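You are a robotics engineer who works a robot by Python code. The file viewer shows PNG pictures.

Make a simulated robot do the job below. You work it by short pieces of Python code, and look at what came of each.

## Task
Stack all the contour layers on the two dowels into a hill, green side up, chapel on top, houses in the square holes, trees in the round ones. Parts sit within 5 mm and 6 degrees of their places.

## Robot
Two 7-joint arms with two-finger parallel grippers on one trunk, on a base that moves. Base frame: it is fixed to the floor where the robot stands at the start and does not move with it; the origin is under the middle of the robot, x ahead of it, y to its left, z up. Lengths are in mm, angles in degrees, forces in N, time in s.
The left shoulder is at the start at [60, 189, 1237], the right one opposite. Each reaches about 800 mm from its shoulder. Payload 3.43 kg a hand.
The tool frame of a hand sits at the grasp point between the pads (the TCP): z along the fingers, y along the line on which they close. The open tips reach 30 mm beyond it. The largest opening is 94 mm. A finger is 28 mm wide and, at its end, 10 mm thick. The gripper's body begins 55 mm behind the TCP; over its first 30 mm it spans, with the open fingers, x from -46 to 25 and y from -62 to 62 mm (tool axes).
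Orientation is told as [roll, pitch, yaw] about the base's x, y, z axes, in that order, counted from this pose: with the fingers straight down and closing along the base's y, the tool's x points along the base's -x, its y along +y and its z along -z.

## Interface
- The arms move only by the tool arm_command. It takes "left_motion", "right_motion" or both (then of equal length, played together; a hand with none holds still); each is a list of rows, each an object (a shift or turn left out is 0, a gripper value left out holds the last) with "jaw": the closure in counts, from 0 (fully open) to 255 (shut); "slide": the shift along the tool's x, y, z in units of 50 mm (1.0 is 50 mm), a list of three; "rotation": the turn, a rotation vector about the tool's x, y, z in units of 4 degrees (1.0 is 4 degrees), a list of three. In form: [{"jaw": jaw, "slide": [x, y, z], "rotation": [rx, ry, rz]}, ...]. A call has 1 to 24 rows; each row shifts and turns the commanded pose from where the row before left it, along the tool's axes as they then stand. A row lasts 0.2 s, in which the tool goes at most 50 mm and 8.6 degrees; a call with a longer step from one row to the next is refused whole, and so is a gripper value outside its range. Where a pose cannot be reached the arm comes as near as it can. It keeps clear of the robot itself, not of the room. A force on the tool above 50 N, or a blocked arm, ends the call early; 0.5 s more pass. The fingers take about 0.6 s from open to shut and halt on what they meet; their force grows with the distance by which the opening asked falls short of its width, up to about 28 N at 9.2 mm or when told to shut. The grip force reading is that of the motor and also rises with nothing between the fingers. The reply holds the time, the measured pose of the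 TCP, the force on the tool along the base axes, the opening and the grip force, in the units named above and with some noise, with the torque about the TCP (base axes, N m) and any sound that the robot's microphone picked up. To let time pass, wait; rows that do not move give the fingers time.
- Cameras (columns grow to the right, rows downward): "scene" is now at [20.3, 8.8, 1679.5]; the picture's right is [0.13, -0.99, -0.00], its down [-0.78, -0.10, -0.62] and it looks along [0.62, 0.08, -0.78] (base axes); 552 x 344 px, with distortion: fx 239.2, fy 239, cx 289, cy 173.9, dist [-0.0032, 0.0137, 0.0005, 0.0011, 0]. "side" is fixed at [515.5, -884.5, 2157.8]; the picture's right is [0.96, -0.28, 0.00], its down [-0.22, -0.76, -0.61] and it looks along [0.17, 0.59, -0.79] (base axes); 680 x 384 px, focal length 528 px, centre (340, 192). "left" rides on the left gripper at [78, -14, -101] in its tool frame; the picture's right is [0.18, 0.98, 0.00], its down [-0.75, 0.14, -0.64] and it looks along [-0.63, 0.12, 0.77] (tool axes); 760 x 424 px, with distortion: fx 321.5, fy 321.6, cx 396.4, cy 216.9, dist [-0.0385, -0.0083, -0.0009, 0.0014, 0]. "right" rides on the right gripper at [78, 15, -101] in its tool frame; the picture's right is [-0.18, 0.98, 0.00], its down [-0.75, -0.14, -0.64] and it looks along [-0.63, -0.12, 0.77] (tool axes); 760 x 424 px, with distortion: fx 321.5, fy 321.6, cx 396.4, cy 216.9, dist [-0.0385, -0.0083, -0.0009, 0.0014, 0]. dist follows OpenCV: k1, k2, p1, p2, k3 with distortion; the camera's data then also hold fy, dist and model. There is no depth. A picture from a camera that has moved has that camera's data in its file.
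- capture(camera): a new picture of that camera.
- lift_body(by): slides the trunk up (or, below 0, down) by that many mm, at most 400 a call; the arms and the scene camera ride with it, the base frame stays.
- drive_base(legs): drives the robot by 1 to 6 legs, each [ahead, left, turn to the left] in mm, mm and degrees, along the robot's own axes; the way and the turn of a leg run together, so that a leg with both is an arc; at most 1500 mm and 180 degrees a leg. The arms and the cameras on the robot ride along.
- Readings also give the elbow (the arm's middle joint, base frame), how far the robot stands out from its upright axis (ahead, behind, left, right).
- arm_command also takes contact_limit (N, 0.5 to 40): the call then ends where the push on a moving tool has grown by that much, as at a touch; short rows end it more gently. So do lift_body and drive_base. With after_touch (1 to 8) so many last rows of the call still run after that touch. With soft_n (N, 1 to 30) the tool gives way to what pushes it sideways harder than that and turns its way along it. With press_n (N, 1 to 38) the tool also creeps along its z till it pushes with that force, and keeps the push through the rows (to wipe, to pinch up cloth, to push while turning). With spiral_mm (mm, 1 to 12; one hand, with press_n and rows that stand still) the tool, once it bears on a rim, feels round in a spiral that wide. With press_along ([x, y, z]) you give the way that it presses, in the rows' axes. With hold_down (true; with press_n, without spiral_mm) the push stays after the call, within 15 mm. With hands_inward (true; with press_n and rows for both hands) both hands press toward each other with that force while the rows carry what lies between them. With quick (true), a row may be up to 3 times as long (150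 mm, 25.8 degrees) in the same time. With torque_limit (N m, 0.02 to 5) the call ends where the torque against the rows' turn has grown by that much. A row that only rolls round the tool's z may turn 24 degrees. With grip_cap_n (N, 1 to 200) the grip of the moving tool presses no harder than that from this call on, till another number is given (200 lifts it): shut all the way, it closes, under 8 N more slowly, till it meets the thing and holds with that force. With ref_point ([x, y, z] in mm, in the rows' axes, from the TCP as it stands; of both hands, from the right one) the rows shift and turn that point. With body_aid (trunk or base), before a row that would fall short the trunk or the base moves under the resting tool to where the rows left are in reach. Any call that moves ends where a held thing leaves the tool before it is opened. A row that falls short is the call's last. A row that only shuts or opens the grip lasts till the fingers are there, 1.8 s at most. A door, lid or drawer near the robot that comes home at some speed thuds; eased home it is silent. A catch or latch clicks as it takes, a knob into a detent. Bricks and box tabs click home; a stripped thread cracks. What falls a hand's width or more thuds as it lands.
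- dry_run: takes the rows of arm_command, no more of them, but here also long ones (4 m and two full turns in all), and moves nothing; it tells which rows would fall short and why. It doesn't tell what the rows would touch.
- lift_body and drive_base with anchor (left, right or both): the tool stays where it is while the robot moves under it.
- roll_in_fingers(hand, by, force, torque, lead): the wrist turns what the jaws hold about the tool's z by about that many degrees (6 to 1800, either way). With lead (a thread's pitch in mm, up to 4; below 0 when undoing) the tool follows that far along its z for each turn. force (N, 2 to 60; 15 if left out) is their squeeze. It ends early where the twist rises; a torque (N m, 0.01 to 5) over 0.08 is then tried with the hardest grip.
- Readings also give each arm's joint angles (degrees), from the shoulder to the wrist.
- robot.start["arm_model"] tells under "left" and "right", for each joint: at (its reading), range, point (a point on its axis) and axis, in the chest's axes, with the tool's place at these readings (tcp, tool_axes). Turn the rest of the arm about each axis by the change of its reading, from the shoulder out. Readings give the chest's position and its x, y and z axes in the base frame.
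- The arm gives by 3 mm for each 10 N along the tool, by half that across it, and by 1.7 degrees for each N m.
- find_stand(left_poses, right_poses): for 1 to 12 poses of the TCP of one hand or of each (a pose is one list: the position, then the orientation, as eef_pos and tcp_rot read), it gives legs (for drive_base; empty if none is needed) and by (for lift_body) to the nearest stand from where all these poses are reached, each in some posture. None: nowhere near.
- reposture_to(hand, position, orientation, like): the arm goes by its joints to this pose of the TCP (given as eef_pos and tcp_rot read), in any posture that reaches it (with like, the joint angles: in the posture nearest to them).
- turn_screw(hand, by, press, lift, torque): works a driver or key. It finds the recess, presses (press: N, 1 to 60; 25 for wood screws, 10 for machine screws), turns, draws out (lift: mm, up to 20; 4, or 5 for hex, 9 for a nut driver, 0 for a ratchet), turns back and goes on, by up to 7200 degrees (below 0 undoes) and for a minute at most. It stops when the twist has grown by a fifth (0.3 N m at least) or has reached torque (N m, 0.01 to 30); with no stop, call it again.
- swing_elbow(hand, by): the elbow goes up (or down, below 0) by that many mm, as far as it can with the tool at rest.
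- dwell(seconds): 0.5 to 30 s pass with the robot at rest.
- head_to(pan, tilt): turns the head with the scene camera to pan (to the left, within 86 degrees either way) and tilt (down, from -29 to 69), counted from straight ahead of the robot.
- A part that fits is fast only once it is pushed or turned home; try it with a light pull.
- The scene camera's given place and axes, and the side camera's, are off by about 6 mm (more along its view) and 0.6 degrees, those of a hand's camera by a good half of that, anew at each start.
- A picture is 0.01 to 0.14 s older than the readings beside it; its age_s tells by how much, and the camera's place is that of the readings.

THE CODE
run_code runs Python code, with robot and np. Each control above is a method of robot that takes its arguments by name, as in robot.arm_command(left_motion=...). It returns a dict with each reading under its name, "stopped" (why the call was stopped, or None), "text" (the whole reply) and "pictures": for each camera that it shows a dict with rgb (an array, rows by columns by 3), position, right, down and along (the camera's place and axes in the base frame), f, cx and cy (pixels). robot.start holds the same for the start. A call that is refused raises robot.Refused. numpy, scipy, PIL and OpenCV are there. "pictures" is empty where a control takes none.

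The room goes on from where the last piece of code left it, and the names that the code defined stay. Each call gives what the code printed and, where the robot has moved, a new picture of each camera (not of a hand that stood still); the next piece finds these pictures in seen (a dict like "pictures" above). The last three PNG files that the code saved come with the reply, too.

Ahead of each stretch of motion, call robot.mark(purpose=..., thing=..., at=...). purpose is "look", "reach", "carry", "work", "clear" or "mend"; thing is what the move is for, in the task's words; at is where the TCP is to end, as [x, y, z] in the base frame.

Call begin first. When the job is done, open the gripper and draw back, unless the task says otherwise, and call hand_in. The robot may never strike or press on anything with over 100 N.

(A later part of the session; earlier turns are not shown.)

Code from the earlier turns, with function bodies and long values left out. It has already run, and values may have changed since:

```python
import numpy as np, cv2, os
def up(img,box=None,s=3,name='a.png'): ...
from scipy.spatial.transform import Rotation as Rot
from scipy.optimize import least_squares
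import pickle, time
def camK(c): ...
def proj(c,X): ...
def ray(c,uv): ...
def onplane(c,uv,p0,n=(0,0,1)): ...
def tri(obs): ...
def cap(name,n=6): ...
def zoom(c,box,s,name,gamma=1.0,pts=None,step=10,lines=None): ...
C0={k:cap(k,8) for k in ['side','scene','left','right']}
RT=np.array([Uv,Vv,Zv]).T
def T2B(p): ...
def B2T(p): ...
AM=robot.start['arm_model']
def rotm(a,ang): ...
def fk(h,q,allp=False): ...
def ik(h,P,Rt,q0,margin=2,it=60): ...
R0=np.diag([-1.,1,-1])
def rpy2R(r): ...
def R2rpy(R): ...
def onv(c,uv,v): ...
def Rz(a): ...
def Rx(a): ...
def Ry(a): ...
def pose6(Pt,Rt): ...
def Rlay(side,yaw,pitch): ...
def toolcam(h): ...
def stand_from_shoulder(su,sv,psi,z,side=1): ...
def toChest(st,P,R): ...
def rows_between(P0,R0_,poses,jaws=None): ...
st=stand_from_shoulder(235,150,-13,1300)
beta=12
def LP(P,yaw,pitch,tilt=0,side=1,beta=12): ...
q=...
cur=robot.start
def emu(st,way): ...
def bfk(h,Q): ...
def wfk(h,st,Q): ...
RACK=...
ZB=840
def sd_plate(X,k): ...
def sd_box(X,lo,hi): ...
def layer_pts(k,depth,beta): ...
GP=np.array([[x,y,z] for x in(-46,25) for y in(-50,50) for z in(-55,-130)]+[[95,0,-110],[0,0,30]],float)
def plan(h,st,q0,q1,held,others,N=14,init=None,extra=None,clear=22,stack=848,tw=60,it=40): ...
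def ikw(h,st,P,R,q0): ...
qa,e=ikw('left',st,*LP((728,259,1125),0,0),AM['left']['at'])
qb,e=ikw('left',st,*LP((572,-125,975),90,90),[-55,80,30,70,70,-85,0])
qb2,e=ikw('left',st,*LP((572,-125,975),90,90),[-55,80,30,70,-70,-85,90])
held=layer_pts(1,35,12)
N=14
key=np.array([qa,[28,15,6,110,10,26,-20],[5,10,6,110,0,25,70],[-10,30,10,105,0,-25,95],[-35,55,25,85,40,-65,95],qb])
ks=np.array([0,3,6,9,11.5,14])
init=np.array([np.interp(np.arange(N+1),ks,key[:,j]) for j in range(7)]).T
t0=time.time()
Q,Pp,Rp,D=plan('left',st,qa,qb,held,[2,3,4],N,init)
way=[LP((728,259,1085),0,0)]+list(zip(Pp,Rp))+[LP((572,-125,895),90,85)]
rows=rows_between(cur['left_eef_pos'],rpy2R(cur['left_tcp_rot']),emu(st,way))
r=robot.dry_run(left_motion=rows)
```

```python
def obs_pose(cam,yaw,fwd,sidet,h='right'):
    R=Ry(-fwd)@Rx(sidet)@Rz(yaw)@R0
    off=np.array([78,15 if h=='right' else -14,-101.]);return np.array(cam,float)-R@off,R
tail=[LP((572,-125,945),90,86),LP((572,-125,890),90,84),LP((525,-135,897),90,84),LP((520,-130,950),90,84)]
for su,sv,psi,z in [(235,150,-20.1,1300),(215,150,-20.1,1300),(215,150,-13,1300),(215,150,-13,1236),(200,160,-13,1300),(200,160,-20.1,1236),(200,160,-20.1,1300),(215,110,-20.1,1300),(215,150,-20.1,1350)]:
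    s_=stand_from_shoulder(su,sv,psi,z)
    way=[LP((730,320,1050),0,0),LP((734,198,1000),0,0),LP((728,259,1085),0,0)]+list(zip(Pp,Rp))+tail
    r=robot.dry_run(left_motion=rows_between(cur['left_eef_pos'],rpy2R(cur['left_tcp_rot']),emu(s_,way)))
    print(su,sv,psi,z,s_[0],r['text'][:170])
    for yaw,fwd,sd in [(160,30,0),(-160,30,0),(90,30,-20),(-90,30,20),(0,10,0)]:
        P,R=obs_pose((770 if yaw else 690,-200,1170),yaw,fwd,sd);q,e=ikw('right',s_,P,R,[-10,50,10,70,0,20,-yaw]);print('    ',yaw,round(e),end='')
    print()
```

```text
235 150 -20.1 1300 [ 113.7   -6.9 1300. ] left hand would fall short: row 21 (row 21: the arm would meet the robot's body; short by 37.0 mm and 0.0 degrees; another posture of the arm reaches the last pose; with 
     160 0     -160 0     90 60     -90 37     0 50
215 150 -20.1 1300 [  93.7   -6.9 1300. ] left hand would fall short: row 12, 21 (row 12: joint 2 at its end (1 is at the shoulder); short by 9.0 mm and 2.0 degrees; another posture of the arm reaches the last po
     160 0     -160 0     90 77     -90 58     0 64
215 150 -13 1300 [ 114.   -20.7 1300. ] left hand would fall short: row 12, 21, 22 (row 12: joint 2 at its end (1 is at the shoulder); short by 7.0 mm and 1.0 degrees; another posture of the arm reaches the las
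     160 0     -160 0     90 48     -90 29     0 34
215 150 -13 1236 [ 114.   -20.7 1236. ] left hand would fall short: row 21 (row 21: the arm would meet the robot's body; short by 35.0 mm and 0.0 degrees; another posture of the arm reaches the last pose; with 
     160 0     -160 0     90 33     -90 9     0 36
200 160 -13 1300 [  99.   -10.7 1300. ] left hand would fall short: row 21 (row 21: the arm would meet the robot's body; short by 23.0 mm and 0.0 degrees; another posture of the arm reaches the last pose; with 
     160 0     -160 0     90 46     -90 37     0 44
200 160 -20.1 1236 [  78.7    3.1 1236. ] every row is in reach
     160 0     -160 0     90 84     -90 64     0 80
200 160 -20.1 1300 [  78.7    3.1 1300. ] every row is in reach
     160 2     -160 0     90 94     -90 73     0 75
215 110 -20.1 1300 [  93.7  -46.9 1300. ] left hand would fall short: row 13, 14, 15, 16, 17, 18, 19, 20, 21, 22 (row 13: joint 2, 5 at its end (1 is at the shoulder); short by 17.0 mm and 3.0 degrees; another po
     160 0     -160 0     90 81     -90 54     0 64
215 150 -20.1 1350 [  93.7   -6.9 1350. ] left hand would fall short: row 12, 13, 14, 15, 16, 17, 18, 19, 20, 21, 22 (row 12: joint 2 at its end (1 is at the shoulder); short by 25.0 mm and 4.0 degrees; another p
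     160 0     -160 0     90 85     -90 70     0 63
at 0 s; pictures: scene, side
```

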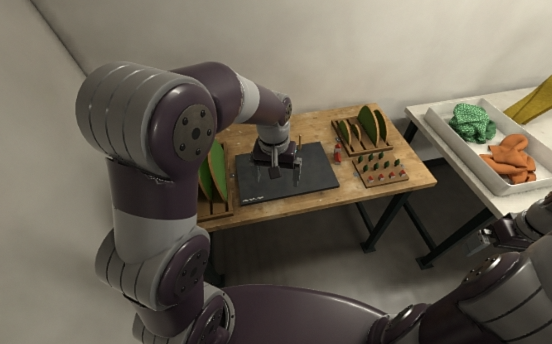

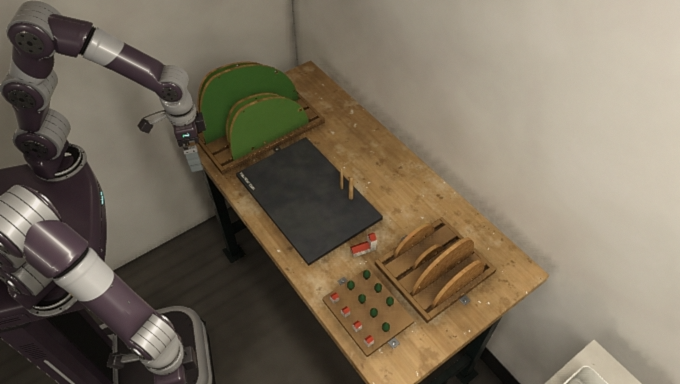

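```python
for su,sv,psi,z in [(200,185,-20.1,1236),(215,185,-20.1,1236),(225,185,-20.1,1236),(190,185,-20.1,1236),(215,210,-20.1,1236),(230,210,-20.1,1236),(215,210,-13,1236)]:
    s_=stand_from_shoulder(su,sv,psi,z)
    way=[LP((730,330,1050),0,0),LP((734,208,1000),0,0),LP((728,275,1085),0,0)]+list(zip(Pp,Rp))+tail
    r=robot.dry_run(left_motion=rows_between(cur['left_eef_pos'],rpy2R(cur['left_tcp_rot']),emu(s_,way)))
    print(su,sv,psi,z,s_[0],T2B(s_[0]),r['text'][:170])
    for yaw,fwd,sd in [(160,35,0),(-160,35,0),(140,35,0),(-140,35,0)]:
        P,R=obs_pose((765,-200,1190),yaw,fwd,sd);q,e=ikw('right',s_,P,R,[-10,50,10,70,0,20,-yaw]);print('    ',yaw,round(e),q)
```

```text
200 185 -20.1 1236 [  78.7   28.1 1236. ] [  64.2   53.5 1236. ] left hand would fall short: row 14, 15, 16, 17, 18, 19, 20, 21, 22 (row 14: joint 2, 7 at its end (1 is at the shoulder); short by 54.0 mm and 9.0 degrees; another postur
     160 0 [ -21.    74.4   -2.8   38.5   -0.8   34.9 -158.6]
     -160 0 [-15.7  71.4  -0.6  42.9   5.   31.5 152.2]
     140 2 [ -23.    86.   -10.6   23.6   -2.2   45.9 -136.1]
     -140 0 [-13.2  76.4  -3.9  36.1   6.7  36.8 129. ]
215 185 -20.1 1236 [  93.7   28.1 1236. ] [  78.3   58.6 1236. ] left hand would fall short: row 13, 14, 15, 16, 17, 18, 19, 20, 21, 22 (row 13: joint 2, 7 at its end (1 is at the shoulder); short by 15.0 mm and 3.0 degrees; another po
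     160 0 [ -21.    67.4    1.1   47.4   -1.    29.  -158.4]
     -160 0 [-15.6  65.5   2.7  50.5   6.   26.6 151. ]
     140 0 [ -23.    73.9   -3.4   38.4   -2.8   36.2 -135.3]
     -140 0 [-13.   68.8   0.4  45.8   8.1  30.5 127.2]
225 185 -20.1 1236 [ 103.7   28.1 1236. ] [  87.7   62.1 1236. ] left hand would fall short: row 13, 14, 15, 16, 17, 18, 19, 20, 21, 22 (row 13: joint 2, 7 at its end (1 is at the shoulder); short by 23.0 mm and 4.0 degrees; another po
     160 0 [ -21.    63.8    3.2   52.1   -1.1   26.  -158.2]
     -160 0 [-15.5  62.2   4.6  54.8   6.7  23.8 150.1]
     140 0 [ -23.1   68.9   -0.6   44.8   -3.1   32.  -134.8]
     -140 0 [-12.9  65.1   2.5  50.6   9.2  27.4 126. ]
190 185 -20.1 1236 [  68.7   28.1 1236. ] [  54.9   50.  1236. ] left hand would fall short: row 14, 15, 16, 17, 18, 19, 20, 21, 22 (row 14: joint 2, 7 at its end (1 is at the shoulder); short by 41.0 mm and 7.0 degrees; another postur
     160 0 [ -21.    82.    -7.2   29.1   -0.7   41.2 -158.7]
     -160 0 [-15.8  76.9  -3.8  35.9   4.3  36.1 153. ]
     140 11 [ -22.9   96.5  -16.4   10.    -1.8   51.  -136.6]
     -140 0 [-13.3  87.  -10.1  23.    5.5  45.5 130.6]
215 210 -20.1 1236 [  93.7   53.1 1236. ] [  69.7   82.1 1236. ] left hand would fall short: row 14, 15, 16, 17, 18, 19, 20, 21, 22 (row 14: joint 2, 7 at its end (1 is at the shoulder); short by 54.0 mm and 9.0 degrees; another postur
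     160 0 [ -18.5   67.5    1.1   47.3    2.    29.1 -163. ]
     -160 0 [-13.   66.4   2.2  49.4   8.9  27.6 146.3]
     140 0 [ -20.6   73.4   -3.    38.8   -0.4   35.8 -139.3]
     -140 0 [-10.5  70.3  -0.4  43.8  10.4  32.1 123.3]
230 210 -20.1 1236 [ 108.7   53.1 1236. ] [  83.8   87.3 1236. ] left hand would fall short: row 13, 14, 15, 16, 17, 18, 19, 20, 21, 22 (row 13: joint 2, 7 at its end (1 is at the shoulder); short by 17.0 mm and 3.0 degrees; another po
     160 0 [ -18.4   62.2    4.1   54.1    2.4   24.6 -163.5]
     -160 0 [-12.8  61.4   5.   55.7  10.6  23.5 144.3]
     140 0 [ -20.6   66.5    0.9   47.7   -0.5   30.  -139.2]
     -140 0 [-10.3  64.5   2.9  51.1  12.4  27.4 120.9]
215 210 -13 1236 [ 114.    39.3 1236. ] [  93.6   76.1 1236. ] left hand would fall short: row 14, 15, 16, 17, 18, 19, 20, 21, 22 (row 14: joint 2, 7 at its end (1 is at the shoulder); short by 54.0 mm and 9.0 degrees; another postur
     160 0 [ -12.7   53.8    8.7   65.     0.7   17.5 -160.9]
     -160 0 [ -6.8  52.9   9.9  66.4  12.9  16.4 142.5]
     140 0 [ -15.    56.9    6.1   60.1   -2.9   22.  -135.7]
     -140 0 [ -4.   55.1   8.4  62.9  15.5  19.7 118. ]
at 0 s; pictures: scene, side
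```

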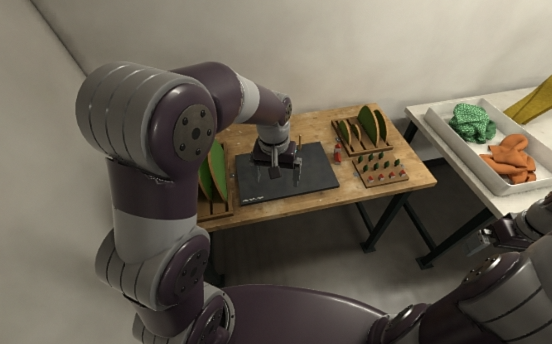

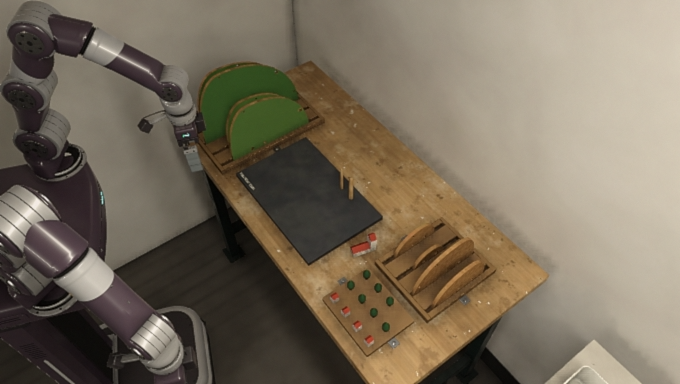

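```python
for su,sv,psi,z in [(215,200,-20.1,1236),(230,200,-20.1,1236)]:
    s_=stand_from_shoulder(su,sv,psi,z)
    qa,e=ikw('left',s_,*LP((728,259,1125),0,0),AM['left']['at']);qb,e2=ikw('left',s_,*LP((572,-125,975),90,90),[-55,80,30,70,70,-85,80])
    Q,Pp,Rp,D=plan('left',s_,qa,qb,held,[2,3,4],N,init)
    way=[LP((730,330,1050),0,0),LP((734,208,1000),0,0),LP((728,275,1085),0,0)]+list(zip(Pp,Rp))+tail
    r=robot.dry_run(left_motion=rows_between(cur['left_eef_pos'],rpy2R(cur['left_tcp_rot']),emu(s_,way)))
    print(su,sv,psi,z,s_[0],T2B(s_[0]),e,e2,D.min(),r['text'][:200])
    print(Q[5:10])
```

```text
215 200 -20.1 1236 [  93.7   43.1 1236. ] [  73.2   72.7 1236. ] 0.0068253154800244475 0.0008292394902531491 21.287862837846788 left hand would fall short: row 21 (row 21: the arm would meet the robot's body; short by 32.0 mm and 0.0 degrees; another posture of the arm reaches the last pose; with body_aid the robot looks for a
[[ 15.2  10.    1.6 104.7   4.2  29.   43.9]
 [  7.3  12.4   3.9 106.4   0.7  18.4  65. ]
 [  0.7  17.1   6.6 107.3  -0.7   5.5  80.2]
 [ -4.9  23.   10.2 107.5   0.1  -9.8  89.2]
 [-10.4  29.7  14.8 106.1   5.8 -26.7  92.1]]
230 200 -20.1 1236 [ 108.7   43.1 1236. ] [  87.3   77.9 1236. ] 0.0038738400506727277 0.0005649505500861817 21.131981685878333 left hand would fall short: row 11, 12, 13, 14, 15, 16, 17, 18, 19, 20, 21, 22 (row 11: joint 2 at its end (1 is at the shoulder); short by 16.0 mm and 3.0 degrees; another posture of the arm reaches 
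[[ 11.2  -9.2   3.4 130.9  -1.1  19.6  54.3]
 [  5.2 -10.    7.6 134.1  -0.3   7.8  66.4]
 [ -0.5  -7.9  13.6 135.2  -0.   -6.4  76.7]
 [ -6.   -2.9  20.4 133.8   3.2 -21.9  83.7]
 [-12.9   4.6  26.8 129.9  11.6 -36.9  87.1]]
at 0 s; pictures: scene, side
```

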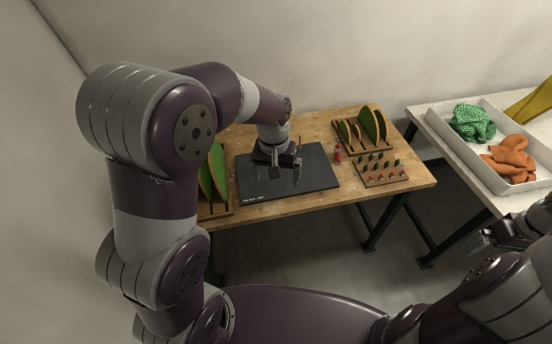

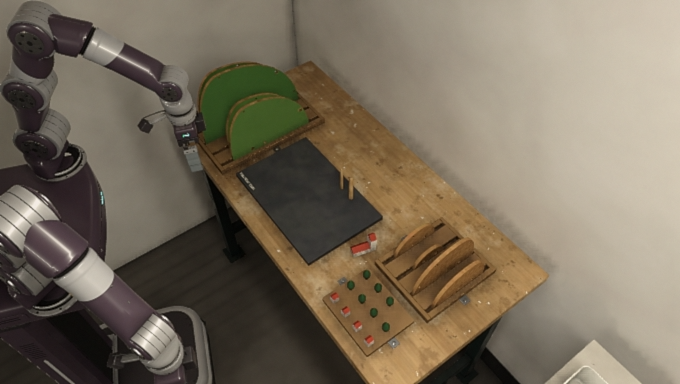

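```python
Qi=None
for su,sv,psi,z in [(200,200,-20.1,1236),(195,175,-20.1,1236),(205,175,-25,1236),(185,200,-20.1,1236)]:
    s_=stand_from_shoulder(su,sv,psi,z)
    qa,e=ikw('left',s_,*LP((728,259,1125),0,0),AM['left']['at']);qb,e2=ikw('left',s_,*LP((572,-125,975),90,90),[-55,80,30,70,70,-85,80])
    Q,Pp,Rp,D=plan('left',s_,qa,qb,held,[2,3,4],N,init)
    way=[LP((730,335,1045),0,0),LP((734,208,1000),0,0),LP((728,275,1085),0,0)]+list(zip(Pp,Rp))+tail
    r=robot.dry_run(left_motion=rows_between(cur['left_eef_pos'],rpy2R(cur['left_tcp_rot']),emu(s_,way)))
    print(su,sv,psi,z,s_[0],T2B(s_[0]),D.min(),r['text'][:200])
    print('  L2',ikw('left',s_,*LP((730,335,1045),0,0),AM['left']['at']))
    P,R=obs_pose((765,-200,1190),-160,38,0);print('  obs',ikw('right',s_,P,R,[-10,50,10,70,0,20,160]))
```

```text
200 200 -20.1 1236 [  78.7   43.1 1236. ] [  59.1   67.6 1236. ] 20.997198358472104 left hand would fall short: row 12 (row 12: joint 2 at its end (1 is at the shoulder); short by 32.0 mm and 5.0 degrees; another posture of the arm reaches the last pose; with body_aid the robot looks
  L2 (array([ 35.4,  53.2,   2. ,  75. ,   4.9,  38.4, -18.9]), np.float64(0.015598327652072315))
  obs (array([-14.2,  71.7,  -0.1,  42.8,   7.9,  28. , 148.4]), np.float64(0.15675651741448843))
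195 175 -20.1 1236 [  73.7   18.1 1236. ] [  63.    42.4 1236. ] 18.067846865978822 every row is in reach
  L2 (array([ 37.9,  55.9,   0.7,  71.1,   5.4,  40.9, -21.6]), np.float64(0.0876049890885185))
  obs (array([-16.7,  73.2,  -1. ,  41. ,   4.4,  28.9, 153.5]), np.float64(0.0031177273474256896))
205 175 -25 1236 [  70.7   29.1 1236. ] [  56.4   51.6 1236. ] 14.776003995449912 every row is in reach
  L2 (array([ 43.2,  53.7,   1.7,  74.2,   5.8,  39. , -22.3]), np.float64(0.001915980001464135))
  obs (array([-20.5,  86.3,  -9.5,  26. ,   4.4,  39.1, 153.1]), np.float64(2.652467291226222))
185 200 -20.1 1236 [  63.7   43.1 1236. ] [  45.    62.4 1236. ] 20.231768833609536 every row is in reach
  L2 (array([ 35. ,  56.5,   0.4,  70.3,   4.5,  41.3, -18. ]), np.float64(0.03656902869590324))
  obs (array([-14.3,  80.7,  -5.3,  31.6,   6.2,  35.4, 150.4]), np.float64(0.12905711578866327))
at 0 s; pictures: scene, side
```

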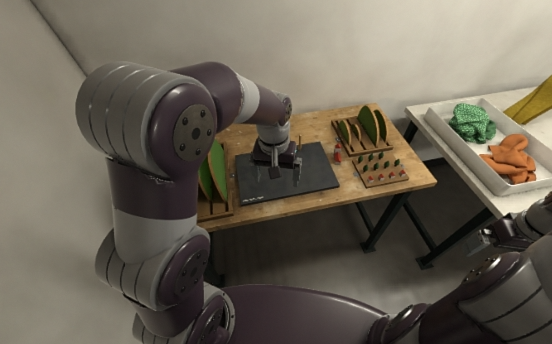

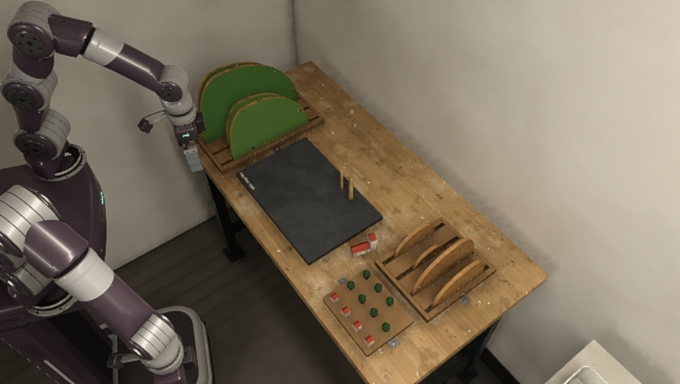

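```python
LOG=[]
def upd(r,show=True):
    global cur
    cur=r;LOG.append({k:v for k,v in r.items() if k!='pictures'})
    if show:
        print('t',r.get('time'),'stopped:',r['stopped'])
        for h in('left','right'):
            print(' ',h,B2T(r[h+'_eef_pos']),np.round(R2rpy(RT.T@rpy2R(r[h+'_tcp_rot'])),1),'F',B2T(r[h+'_force']),'T',np.round(np.array(r[h+'_wrist_torque'])@RT,2).tolist(),'w',r[h+'_grip_width'],r[h+'_finger_force'],'q',r[h+'_joint angles'])
        known=('left_','right_','time','trunk travel','robot x','stands out','chest','head pan')
        for l in r['text'].split('\n'):
            if not l.startswith(known): print('  >',l)
        print('  chest',r['chest position'])
    return r
robot.mark(purpose='reach',thing='largest contour layer',at=[463,142,1186])
r=upd(robot.drive_base(legs=[[60,48,0]]));print(r['text'])
C1={k:cap(k,5) for k in ['scene','left','right']}
for k in C1: print(k,C1[k]['position'],C1[k]['spread'],C1[k]['along'].tolist())
```

```text
t 1.6 stopped: None
  left [ 484.   -24.7 1184.5] [  0.1   0.3 -20. ] F [-0.3 -0.2  0.2] T [0.01, 0.01, -0.03] w 94.1 0.1 q [-15.4, 14.7, 2.8, 111.1, -0.1, 51.5, 15.4]
  right [ 201.9 -504.7 1108.4] [  0.1   0.1 -20.1] F [ 0.3 -0.3  0.5] T [0.01, 0.03, 0.03] w 94.2 0.1 q [47.5, 20.9, 8.4, 113.0, 0.0, 37.7, -47.5]
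  chest [62.1, 47.0, 1236.5]
time: 1.6
left_eef_pos: [463.0, 143.1, 1184.5]
left_tcp_rot: [0.1, 0.3, 0.1]
left_force: [-0.2, -0.3, 0.2]
left_wrist_torque: [0.01, 0.01, -0.03]
left_grip_width: 94.1
left_finger_force: 0.1
left_joint angles: [-15.4, 14.7, 2.8, 111.1, -0.1, 51.5, 15.4]
left_elbow: [234.2, 203.2, 1531.2]
right_eef_pos: [363.1, -404.6, 1108.4]
right_tcp_rot: [0.1, 0.1, 0.0]
right_force: [0.4, -0.2, 0.5]
right_wrist_torque: [0.0, 0.03, 0.03]
right_grip_width: 94.2
right_finger_force: 0.1
right_joint angles: [47.5, 20.9, 8.4, 113.0, 0.0, 37.7, -47.5]
right_elbow: [233.1, -261.7, 1506.6]
trunk travel left (down, up): [-809.0, 181.0]
robot x, y, heading: [60.0, 45.1, 0.2]
stands out: [452.0, 261.0, 269.0, 515.0]
chest position: [62.1, 47.0, 1236.5]
chest axes: [[1.0, 0.0001, -0.0017], [-0.0001, 1.0, 0.0006], [0.0017, -0.0006, 1.0]]
head pan, tilt: [7.6, 51.5]
scene [  81.    56.9 1679.4] [0. 0. 0.] [0.6155, 0.0824, -0.7838]
left [ 385.6  128.3 1285.8] [0. 0. 0.] [0.6289, 0.11840000000000002, -0.7685]
right [ 285.3 -390.2 1208.3] [0. 0. 0.] [0.6301, -0.11640000000000002, -0.7677]
at 2 s; pictures: scene, right, left, side
```

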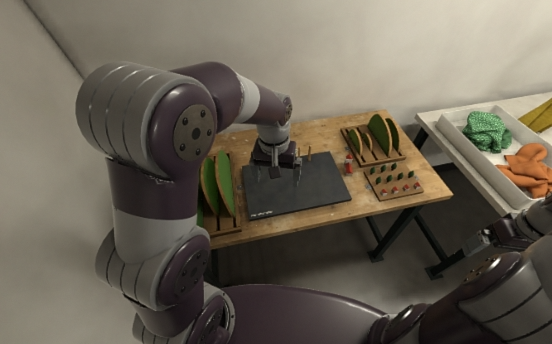

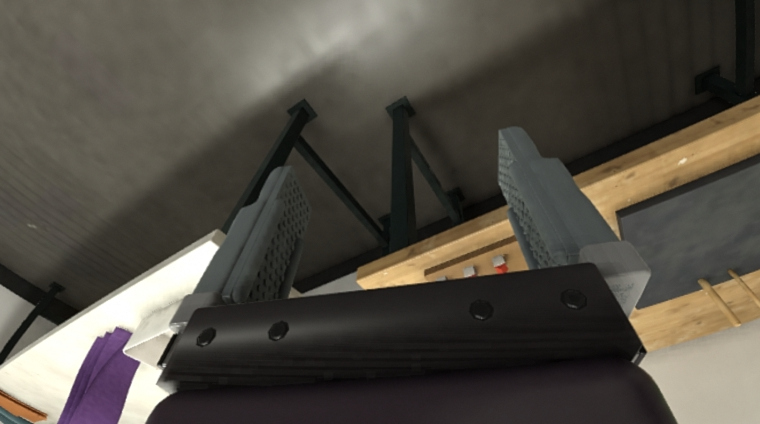

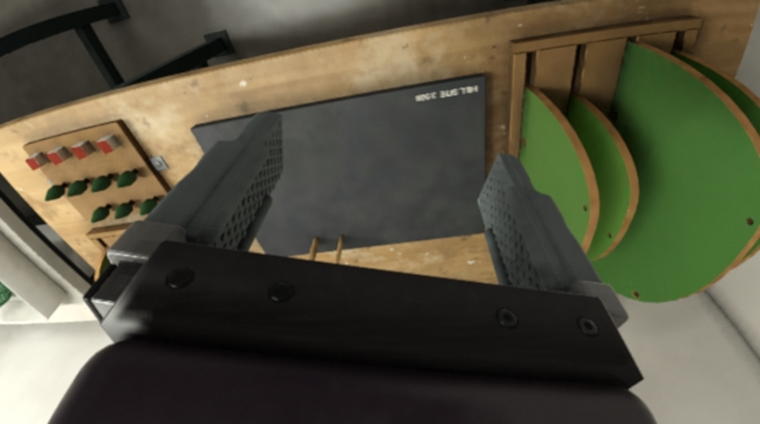

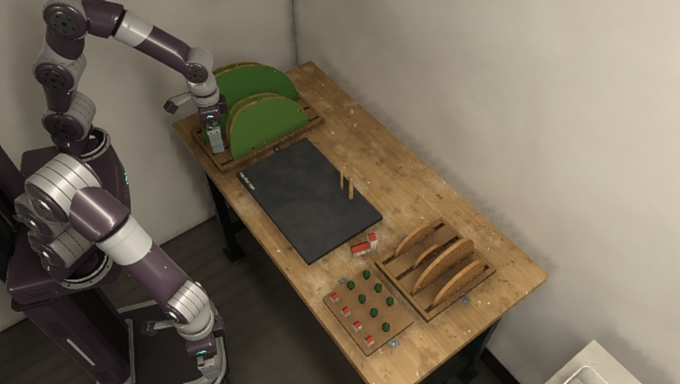

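```python
from scipy.interpolate import CubicSpline, PchipInterpolator
from scipy.spatial.transform import RotationSpline
def meas(h,r=None):
    r=r or cur; return B2T(r[h+'_eef_pos']),RT.T@rpy2R(r[h+'_tcp_rot'])
def getst(r=None):
    r=r or cur; return (B2T(r['chest position']),RT.T@np.array(r['chest axes']).T)
CMD={}
for h in('left','right'):
    P,R=meas(h);Pc=B2T(C1[h]['position'])-R@np.array([78,-14 if h=='left' else 15,-101.]);CMD[h]=((P+Pc)/2,R)
def sample(start,way,n=None,vmax=35,wmax=6.5,ease=True):
    W=[start]+list(way);P=np.array([w[0] for w in W],float);R=Rot.from_matrix([w[1] for w in W])
    d=np.maximum(np.linalg.norm(np.diff(P,axis=0),axis=1)/vmax,np.degrees((R[:-1].inv()*R[1:]).magnitude())/wmax)+1e-6
    t=np.r_[0,np.cumsum(d)]
    if n is None: n=max(1,int(np.ceil(t[-1]+(1.5 if ease and t[-1]>1 else 0))))
    w=np.ones(n)
    if ease and n>=4: w[0]=.55;w[-1]=.4;w[-2]=.8
    s=np.cumsum(w)/w.sum()*t[-1];s[-1]=t[-1]
    return list(zip(PchipInterpolator(t,P)(s),RotationSpline(t,R)(s).as_matrix()))
def jawc(w): return int(round(np.clip(255*(1-w/94.),0,255)))
def mk(left=None,right=None,jl=None,jr=None,n=None,raw=False,**k):
    ways={h:w for h,w in(('left',left),('right',right)) if w is not None}
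    if not raw:
        if n is None: n=max(len(sample(CMD[h],w,**k)) for h,w in ways.items())
        ways={h:sample(CMD[h],w,n=n,**k) for h,w in ways.items()}
    out={}
    for h,w in ways.items():
        j=jl if h=='left' else jr
        if j is not None and not isinstance(j,(list,tuple)): j=[j]+[None]*(len(w)-1)
        out[h+'_motion']=rows_between(*CMD[h],w,j)
    return out,ways
def go(left=None,right=None,jl=None,jr=None,n=None,raw=False,opts={},show=True,check=True,**k):
    m,ways=mk(left,right,jl,jr,n,raw,**k)
    if check:
        d=robot.dry_run(**m)
        if 'every row is in reach' not in d['text'] or 'fall short' in d['text']: print('DRY:',d['text']);return None
    r=robot.arm_command(**m,**opts);upd(r,show)
    for h,w in ways.items():
        CMD[h]=w[-1] if (r['stopped'] is None and 'press_n' not in opts and 'soft_n' not in opts) else meas(h)
        if show: print('  ',h,'rows',len(w),'meas-cmd',meas(h)[0]-CMD[h][0],np.round(Rot.from_matrix(meas(h)[1]@CMD[h][1].T).as_rotvec(degrees=True),2).tolist())
    return r
VIEWS=[]
def snap(h,n=5,tag=''):
    c=cap(h,n);c['name']=h;c['tag']=tag
    if h in CMD: c['cmd']=CMD[h];c['meas']=meas(h);c['q']=cur[h+'_joint angles'];c['st']=getst()
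    VIEWS.append(c);c['id']=len(VIEWS)-1;return c
for CC,rr in((C0,robot.start),(C1,cur)):
    for h,c in CC.items():
        c['name']=h;c['tag']='start'
        if h in CMD: c['meas']=meas(h,rr);c['q']=rr[h+'_joint angles'];c['st']=getst(rr)
        VIEWS.append(c);c['id']=len(VIEWS)-1
OBS=obs_pose((765,-200,1190),-160,38,0);print(OBS[0])
Rmid=(np.array([520,-410,1110.]),Ry(-12)@Rz(-75)@R0);Lmid=LP((630,125,1185),0,0)
m,_=mk([Lmid],[Rmid]);print(len(m['left_motion']))
d=robot.dry_run(right_motion=rows_between(*CMD['right'],[Rmid,OBS]));print(d['text'])
robot.mark(purpose='reach',thing='largest contour layer',at=list(T2B(Lmid[0])))
r=go([Lmid],[Rmid])
a=snap('left');b=snap('right');e1=snap('scene');print(a['id'],b['id'],e1['id'])
zoom(a,(0,0,760,424),2,'a.png',0.8,step=20);zoom(b,(0,0,760,424),2,'b.png',0.8,step=20)
```

```text
[ 765.4 -212.6 1062.1]
11
every row is in reach
t 5.0 stopped: None
  left [ 629.1  124.6 1184.8] [ -0.3 -12.   -0.2] F [ 0.2  0.5 -0.6] T [0.01, -0.01, 0.0] w 94.1 0.0 q [12.2, 21.1, 3.1, 101.3, -1.9, 42.4, 8.9]
  right [ 518.1 -409.8 1110.6] [ 11.5  -2.9 -75.3] F [ 0.4 -0.4  0.1] T [0.01, 0.04, -0.03] w 94.2 0.1 q [9.6, 40.8, 2.4, 84.3, 8.9, 42.5, 39.3]
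  > left joints allow a turn about the tool's z of: [180.0, -160.0]
  > right joints allow a turn about the tool's z of: [130.0, -210.0]
  chest [61.3, 47.6, 1236.8]
   left rows 11 meas-cmd [-0.9 -0.4 -0.2] [-0.29, 0.0, -0.26]
   right rows 11 meas-cmd [-1.9  0.2  0.6] [0.15, 0.15, 0.01]
7 8 9
at 5 s; pictures: scene, right, left, side, a.png, b.png
```

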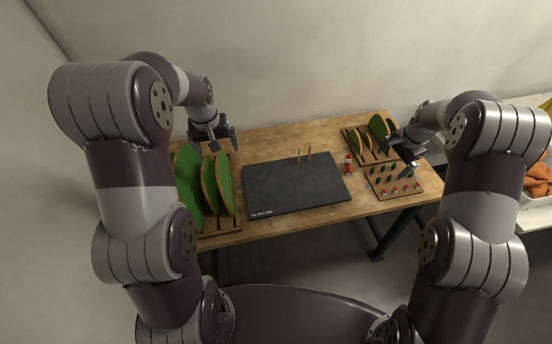

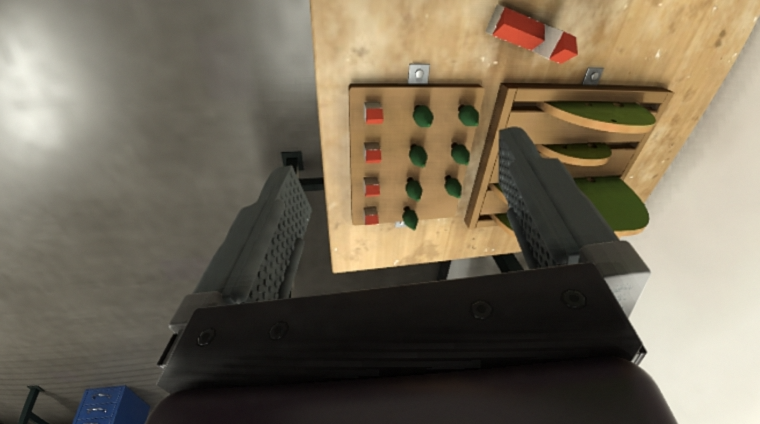

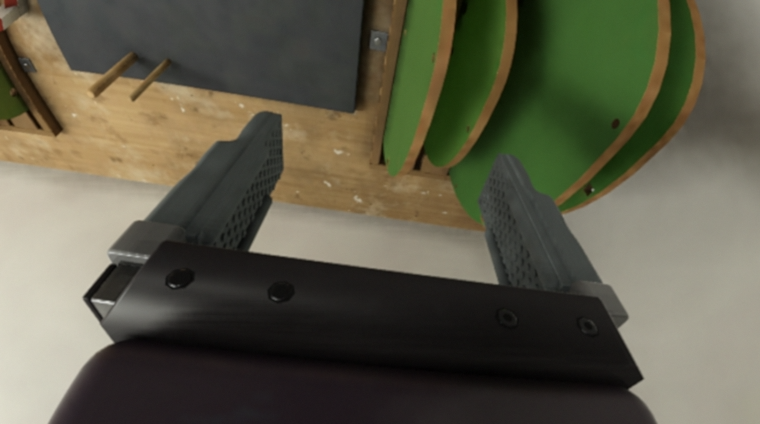

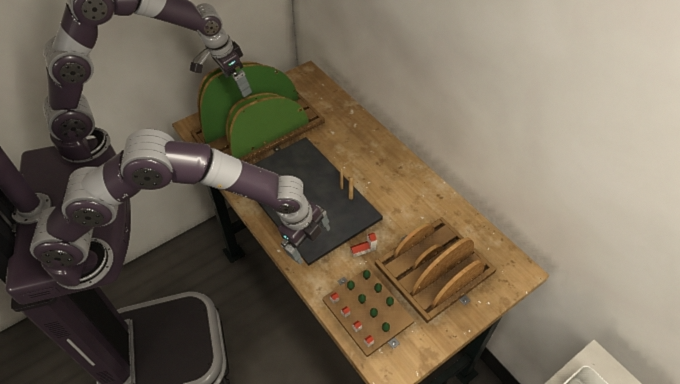

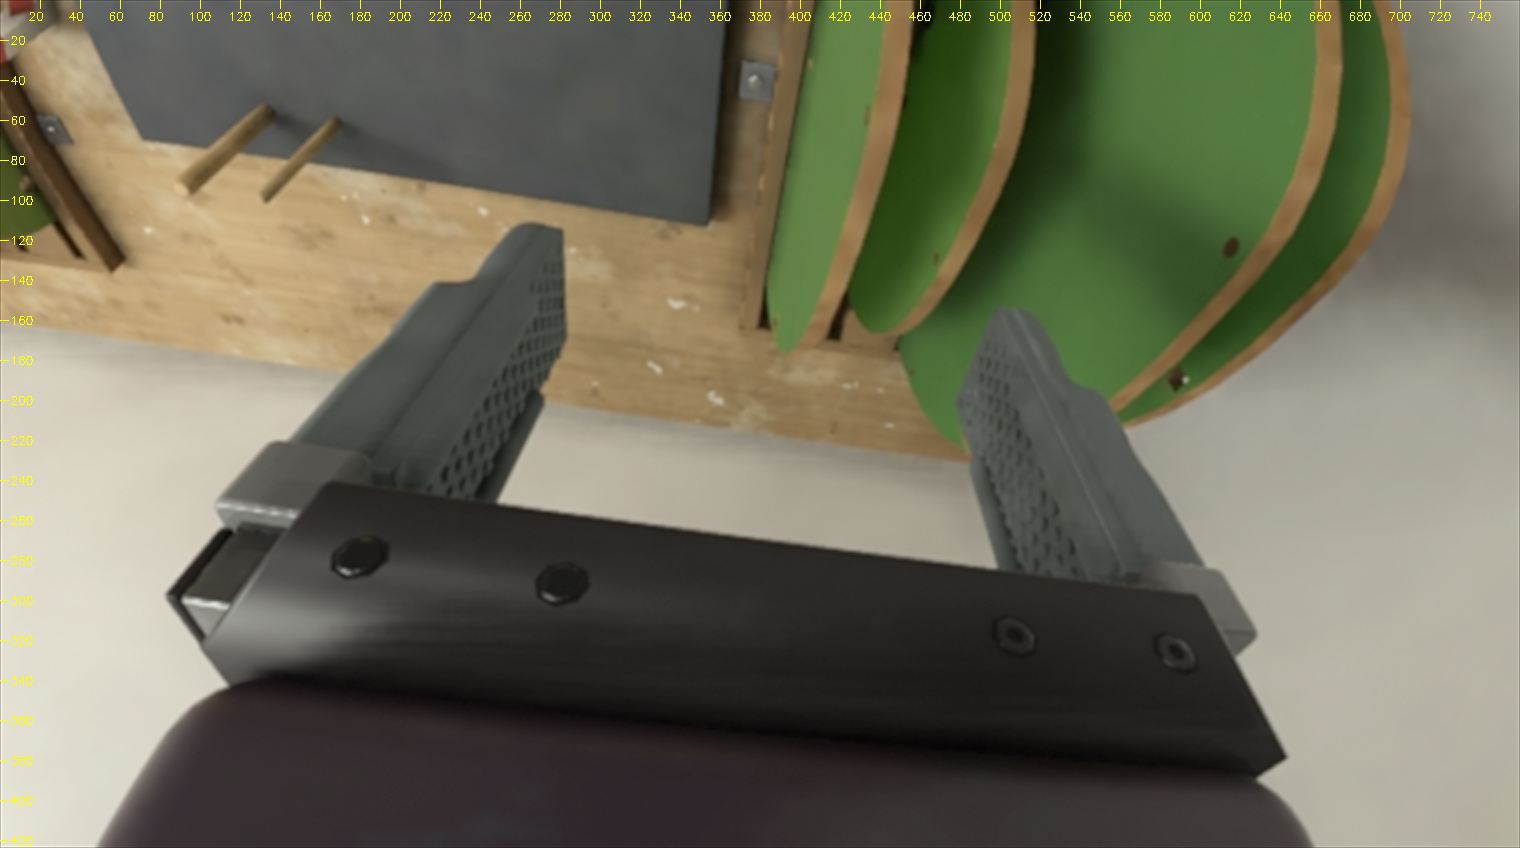

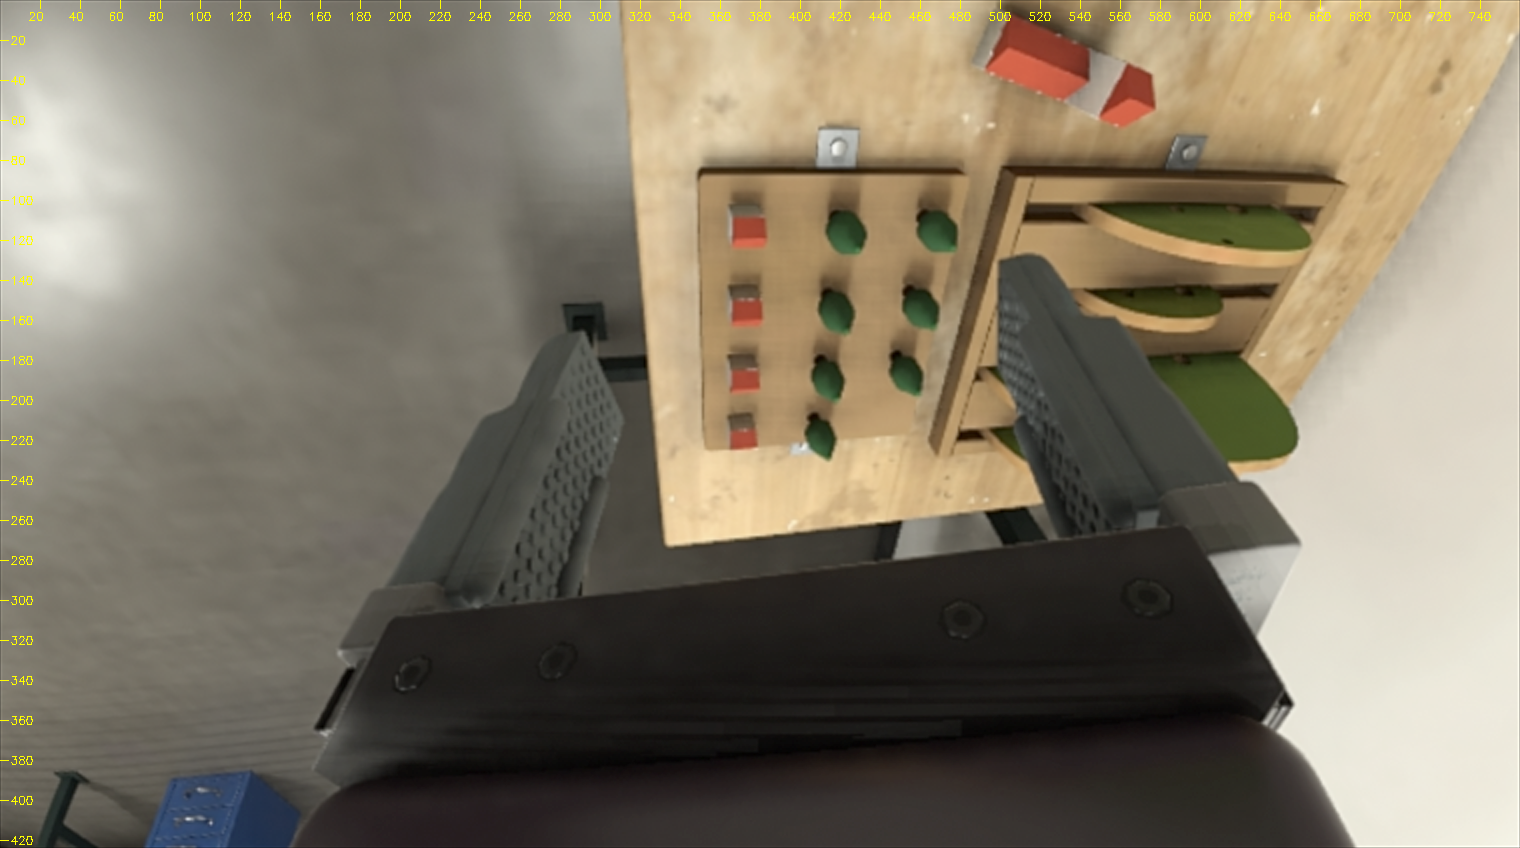

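```python
print([(v['id'],v['name']) for v in VIEWS])
def blob(c,uv,r=6,mode='notgreen'):
    im=c['rgb'].astype(float);u,v=uv
    for _ in range(3):
        x0,y0=int(round(u))-r,int(round(v))-r;p=im[max(y0,0):y0+2*r+1,max(x0,0):x0+2*r+1]
        yy,xx=np.mgrid[max(y0,0):max(y0,0)+p.shape[0],max(x0,0):max(x0,0)+p.shape[1]];m=np.hypot(xx-u,yy-v)<=r
        g={'notgreen':p[...,0]-p[...,1],'bright':p.sum(2),'dark':-p.sum(2)}[mode]
        bg=np.median(g[m&(np.hypot(xx-u,yy-v)>r-1.5)]);w=np.maximum(g-bg-.3*(g[m].max()-bg),0)*m
        u,v=(w*xx).sum()/w.sum(),(w*yy).sum()/w.sum()
    return (round(u,2),round(v,2))
V=VIEWS
for nm,o in {'L1tree':[(2,(736.5,270.5),6),(5,(750,222),6),(7,(615.5,123.5),8)],'L1sq':[(2,(636.5,319),5),(5,(637,295),5)],
  'L3tree':[(2,(593,253),4),(5,(585,209),4),(7,(433.5,57),4)],'L4tree':[(2,(613.5,270.5),4),(5,(609.5,236),4),(7,(468.5,129),4)]}.items():
    oo=[(V[i],blob(V[i],uv,r)) for i,uv,r in o];X,e=tri(oo);print(nm,[x[1] for x in oo],B2T(X),e)
print('L2sq',B2T(tri([(V[7],(589,190)),(V[0],(237,65))])[0]))
zoom(V[7],(370,0,720,240),4.5,'a.png',0.8,step=20);zoom(V[5],(490,10,760,320),5,'b.png',0.8,step=20);zoom(V[9],(160,130,260,250),12,'c.png',0.8)
```

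```text
[(0, 'side'), (1, 'scene'), (2, 'left'), (3, 'right'), (4, 'scene'), (5, 'left'), (6, 'right'), (7, 'left'), (8, 'right'), (9, 'scene')]
L1tree [(np.float64(736.18), np.float64(270.2)), (np.float64(749.16), np.float64(221.04)), (np.float64(614.94), np.float64(123.32))] [ 633.6  271.9 1080.1] [0.4, 0.8, 1.2]
L1sq [(np.float64(636.02), np.float64(319.81)), (np.float64(635.17), np.float64(293.77))] [ 824.4  260.6 1015.5] [0.0, 0.0]
L3tree [(np.float64(594.08), np.float64(252.29)), (np.float64(584.55), np.float64(207.28)), (np.float64(440.76), np.float64(59.37))] [ 645.4  153.4 1019.8] [1.4, 1.8, 2.2]
L4tree [(np.float64(613.16), np.float64(270.0)), (np.float64(608.93), np.float64(234.31)), (np.float64(474.44), np.float64(132.49))] [727.2 214.4 987. ] [2.0, 1.3, 2.5]
L2sq [ 736.3  338.9 1031.3]
at 5 s; pictures: a.png, b.png, c.png
```

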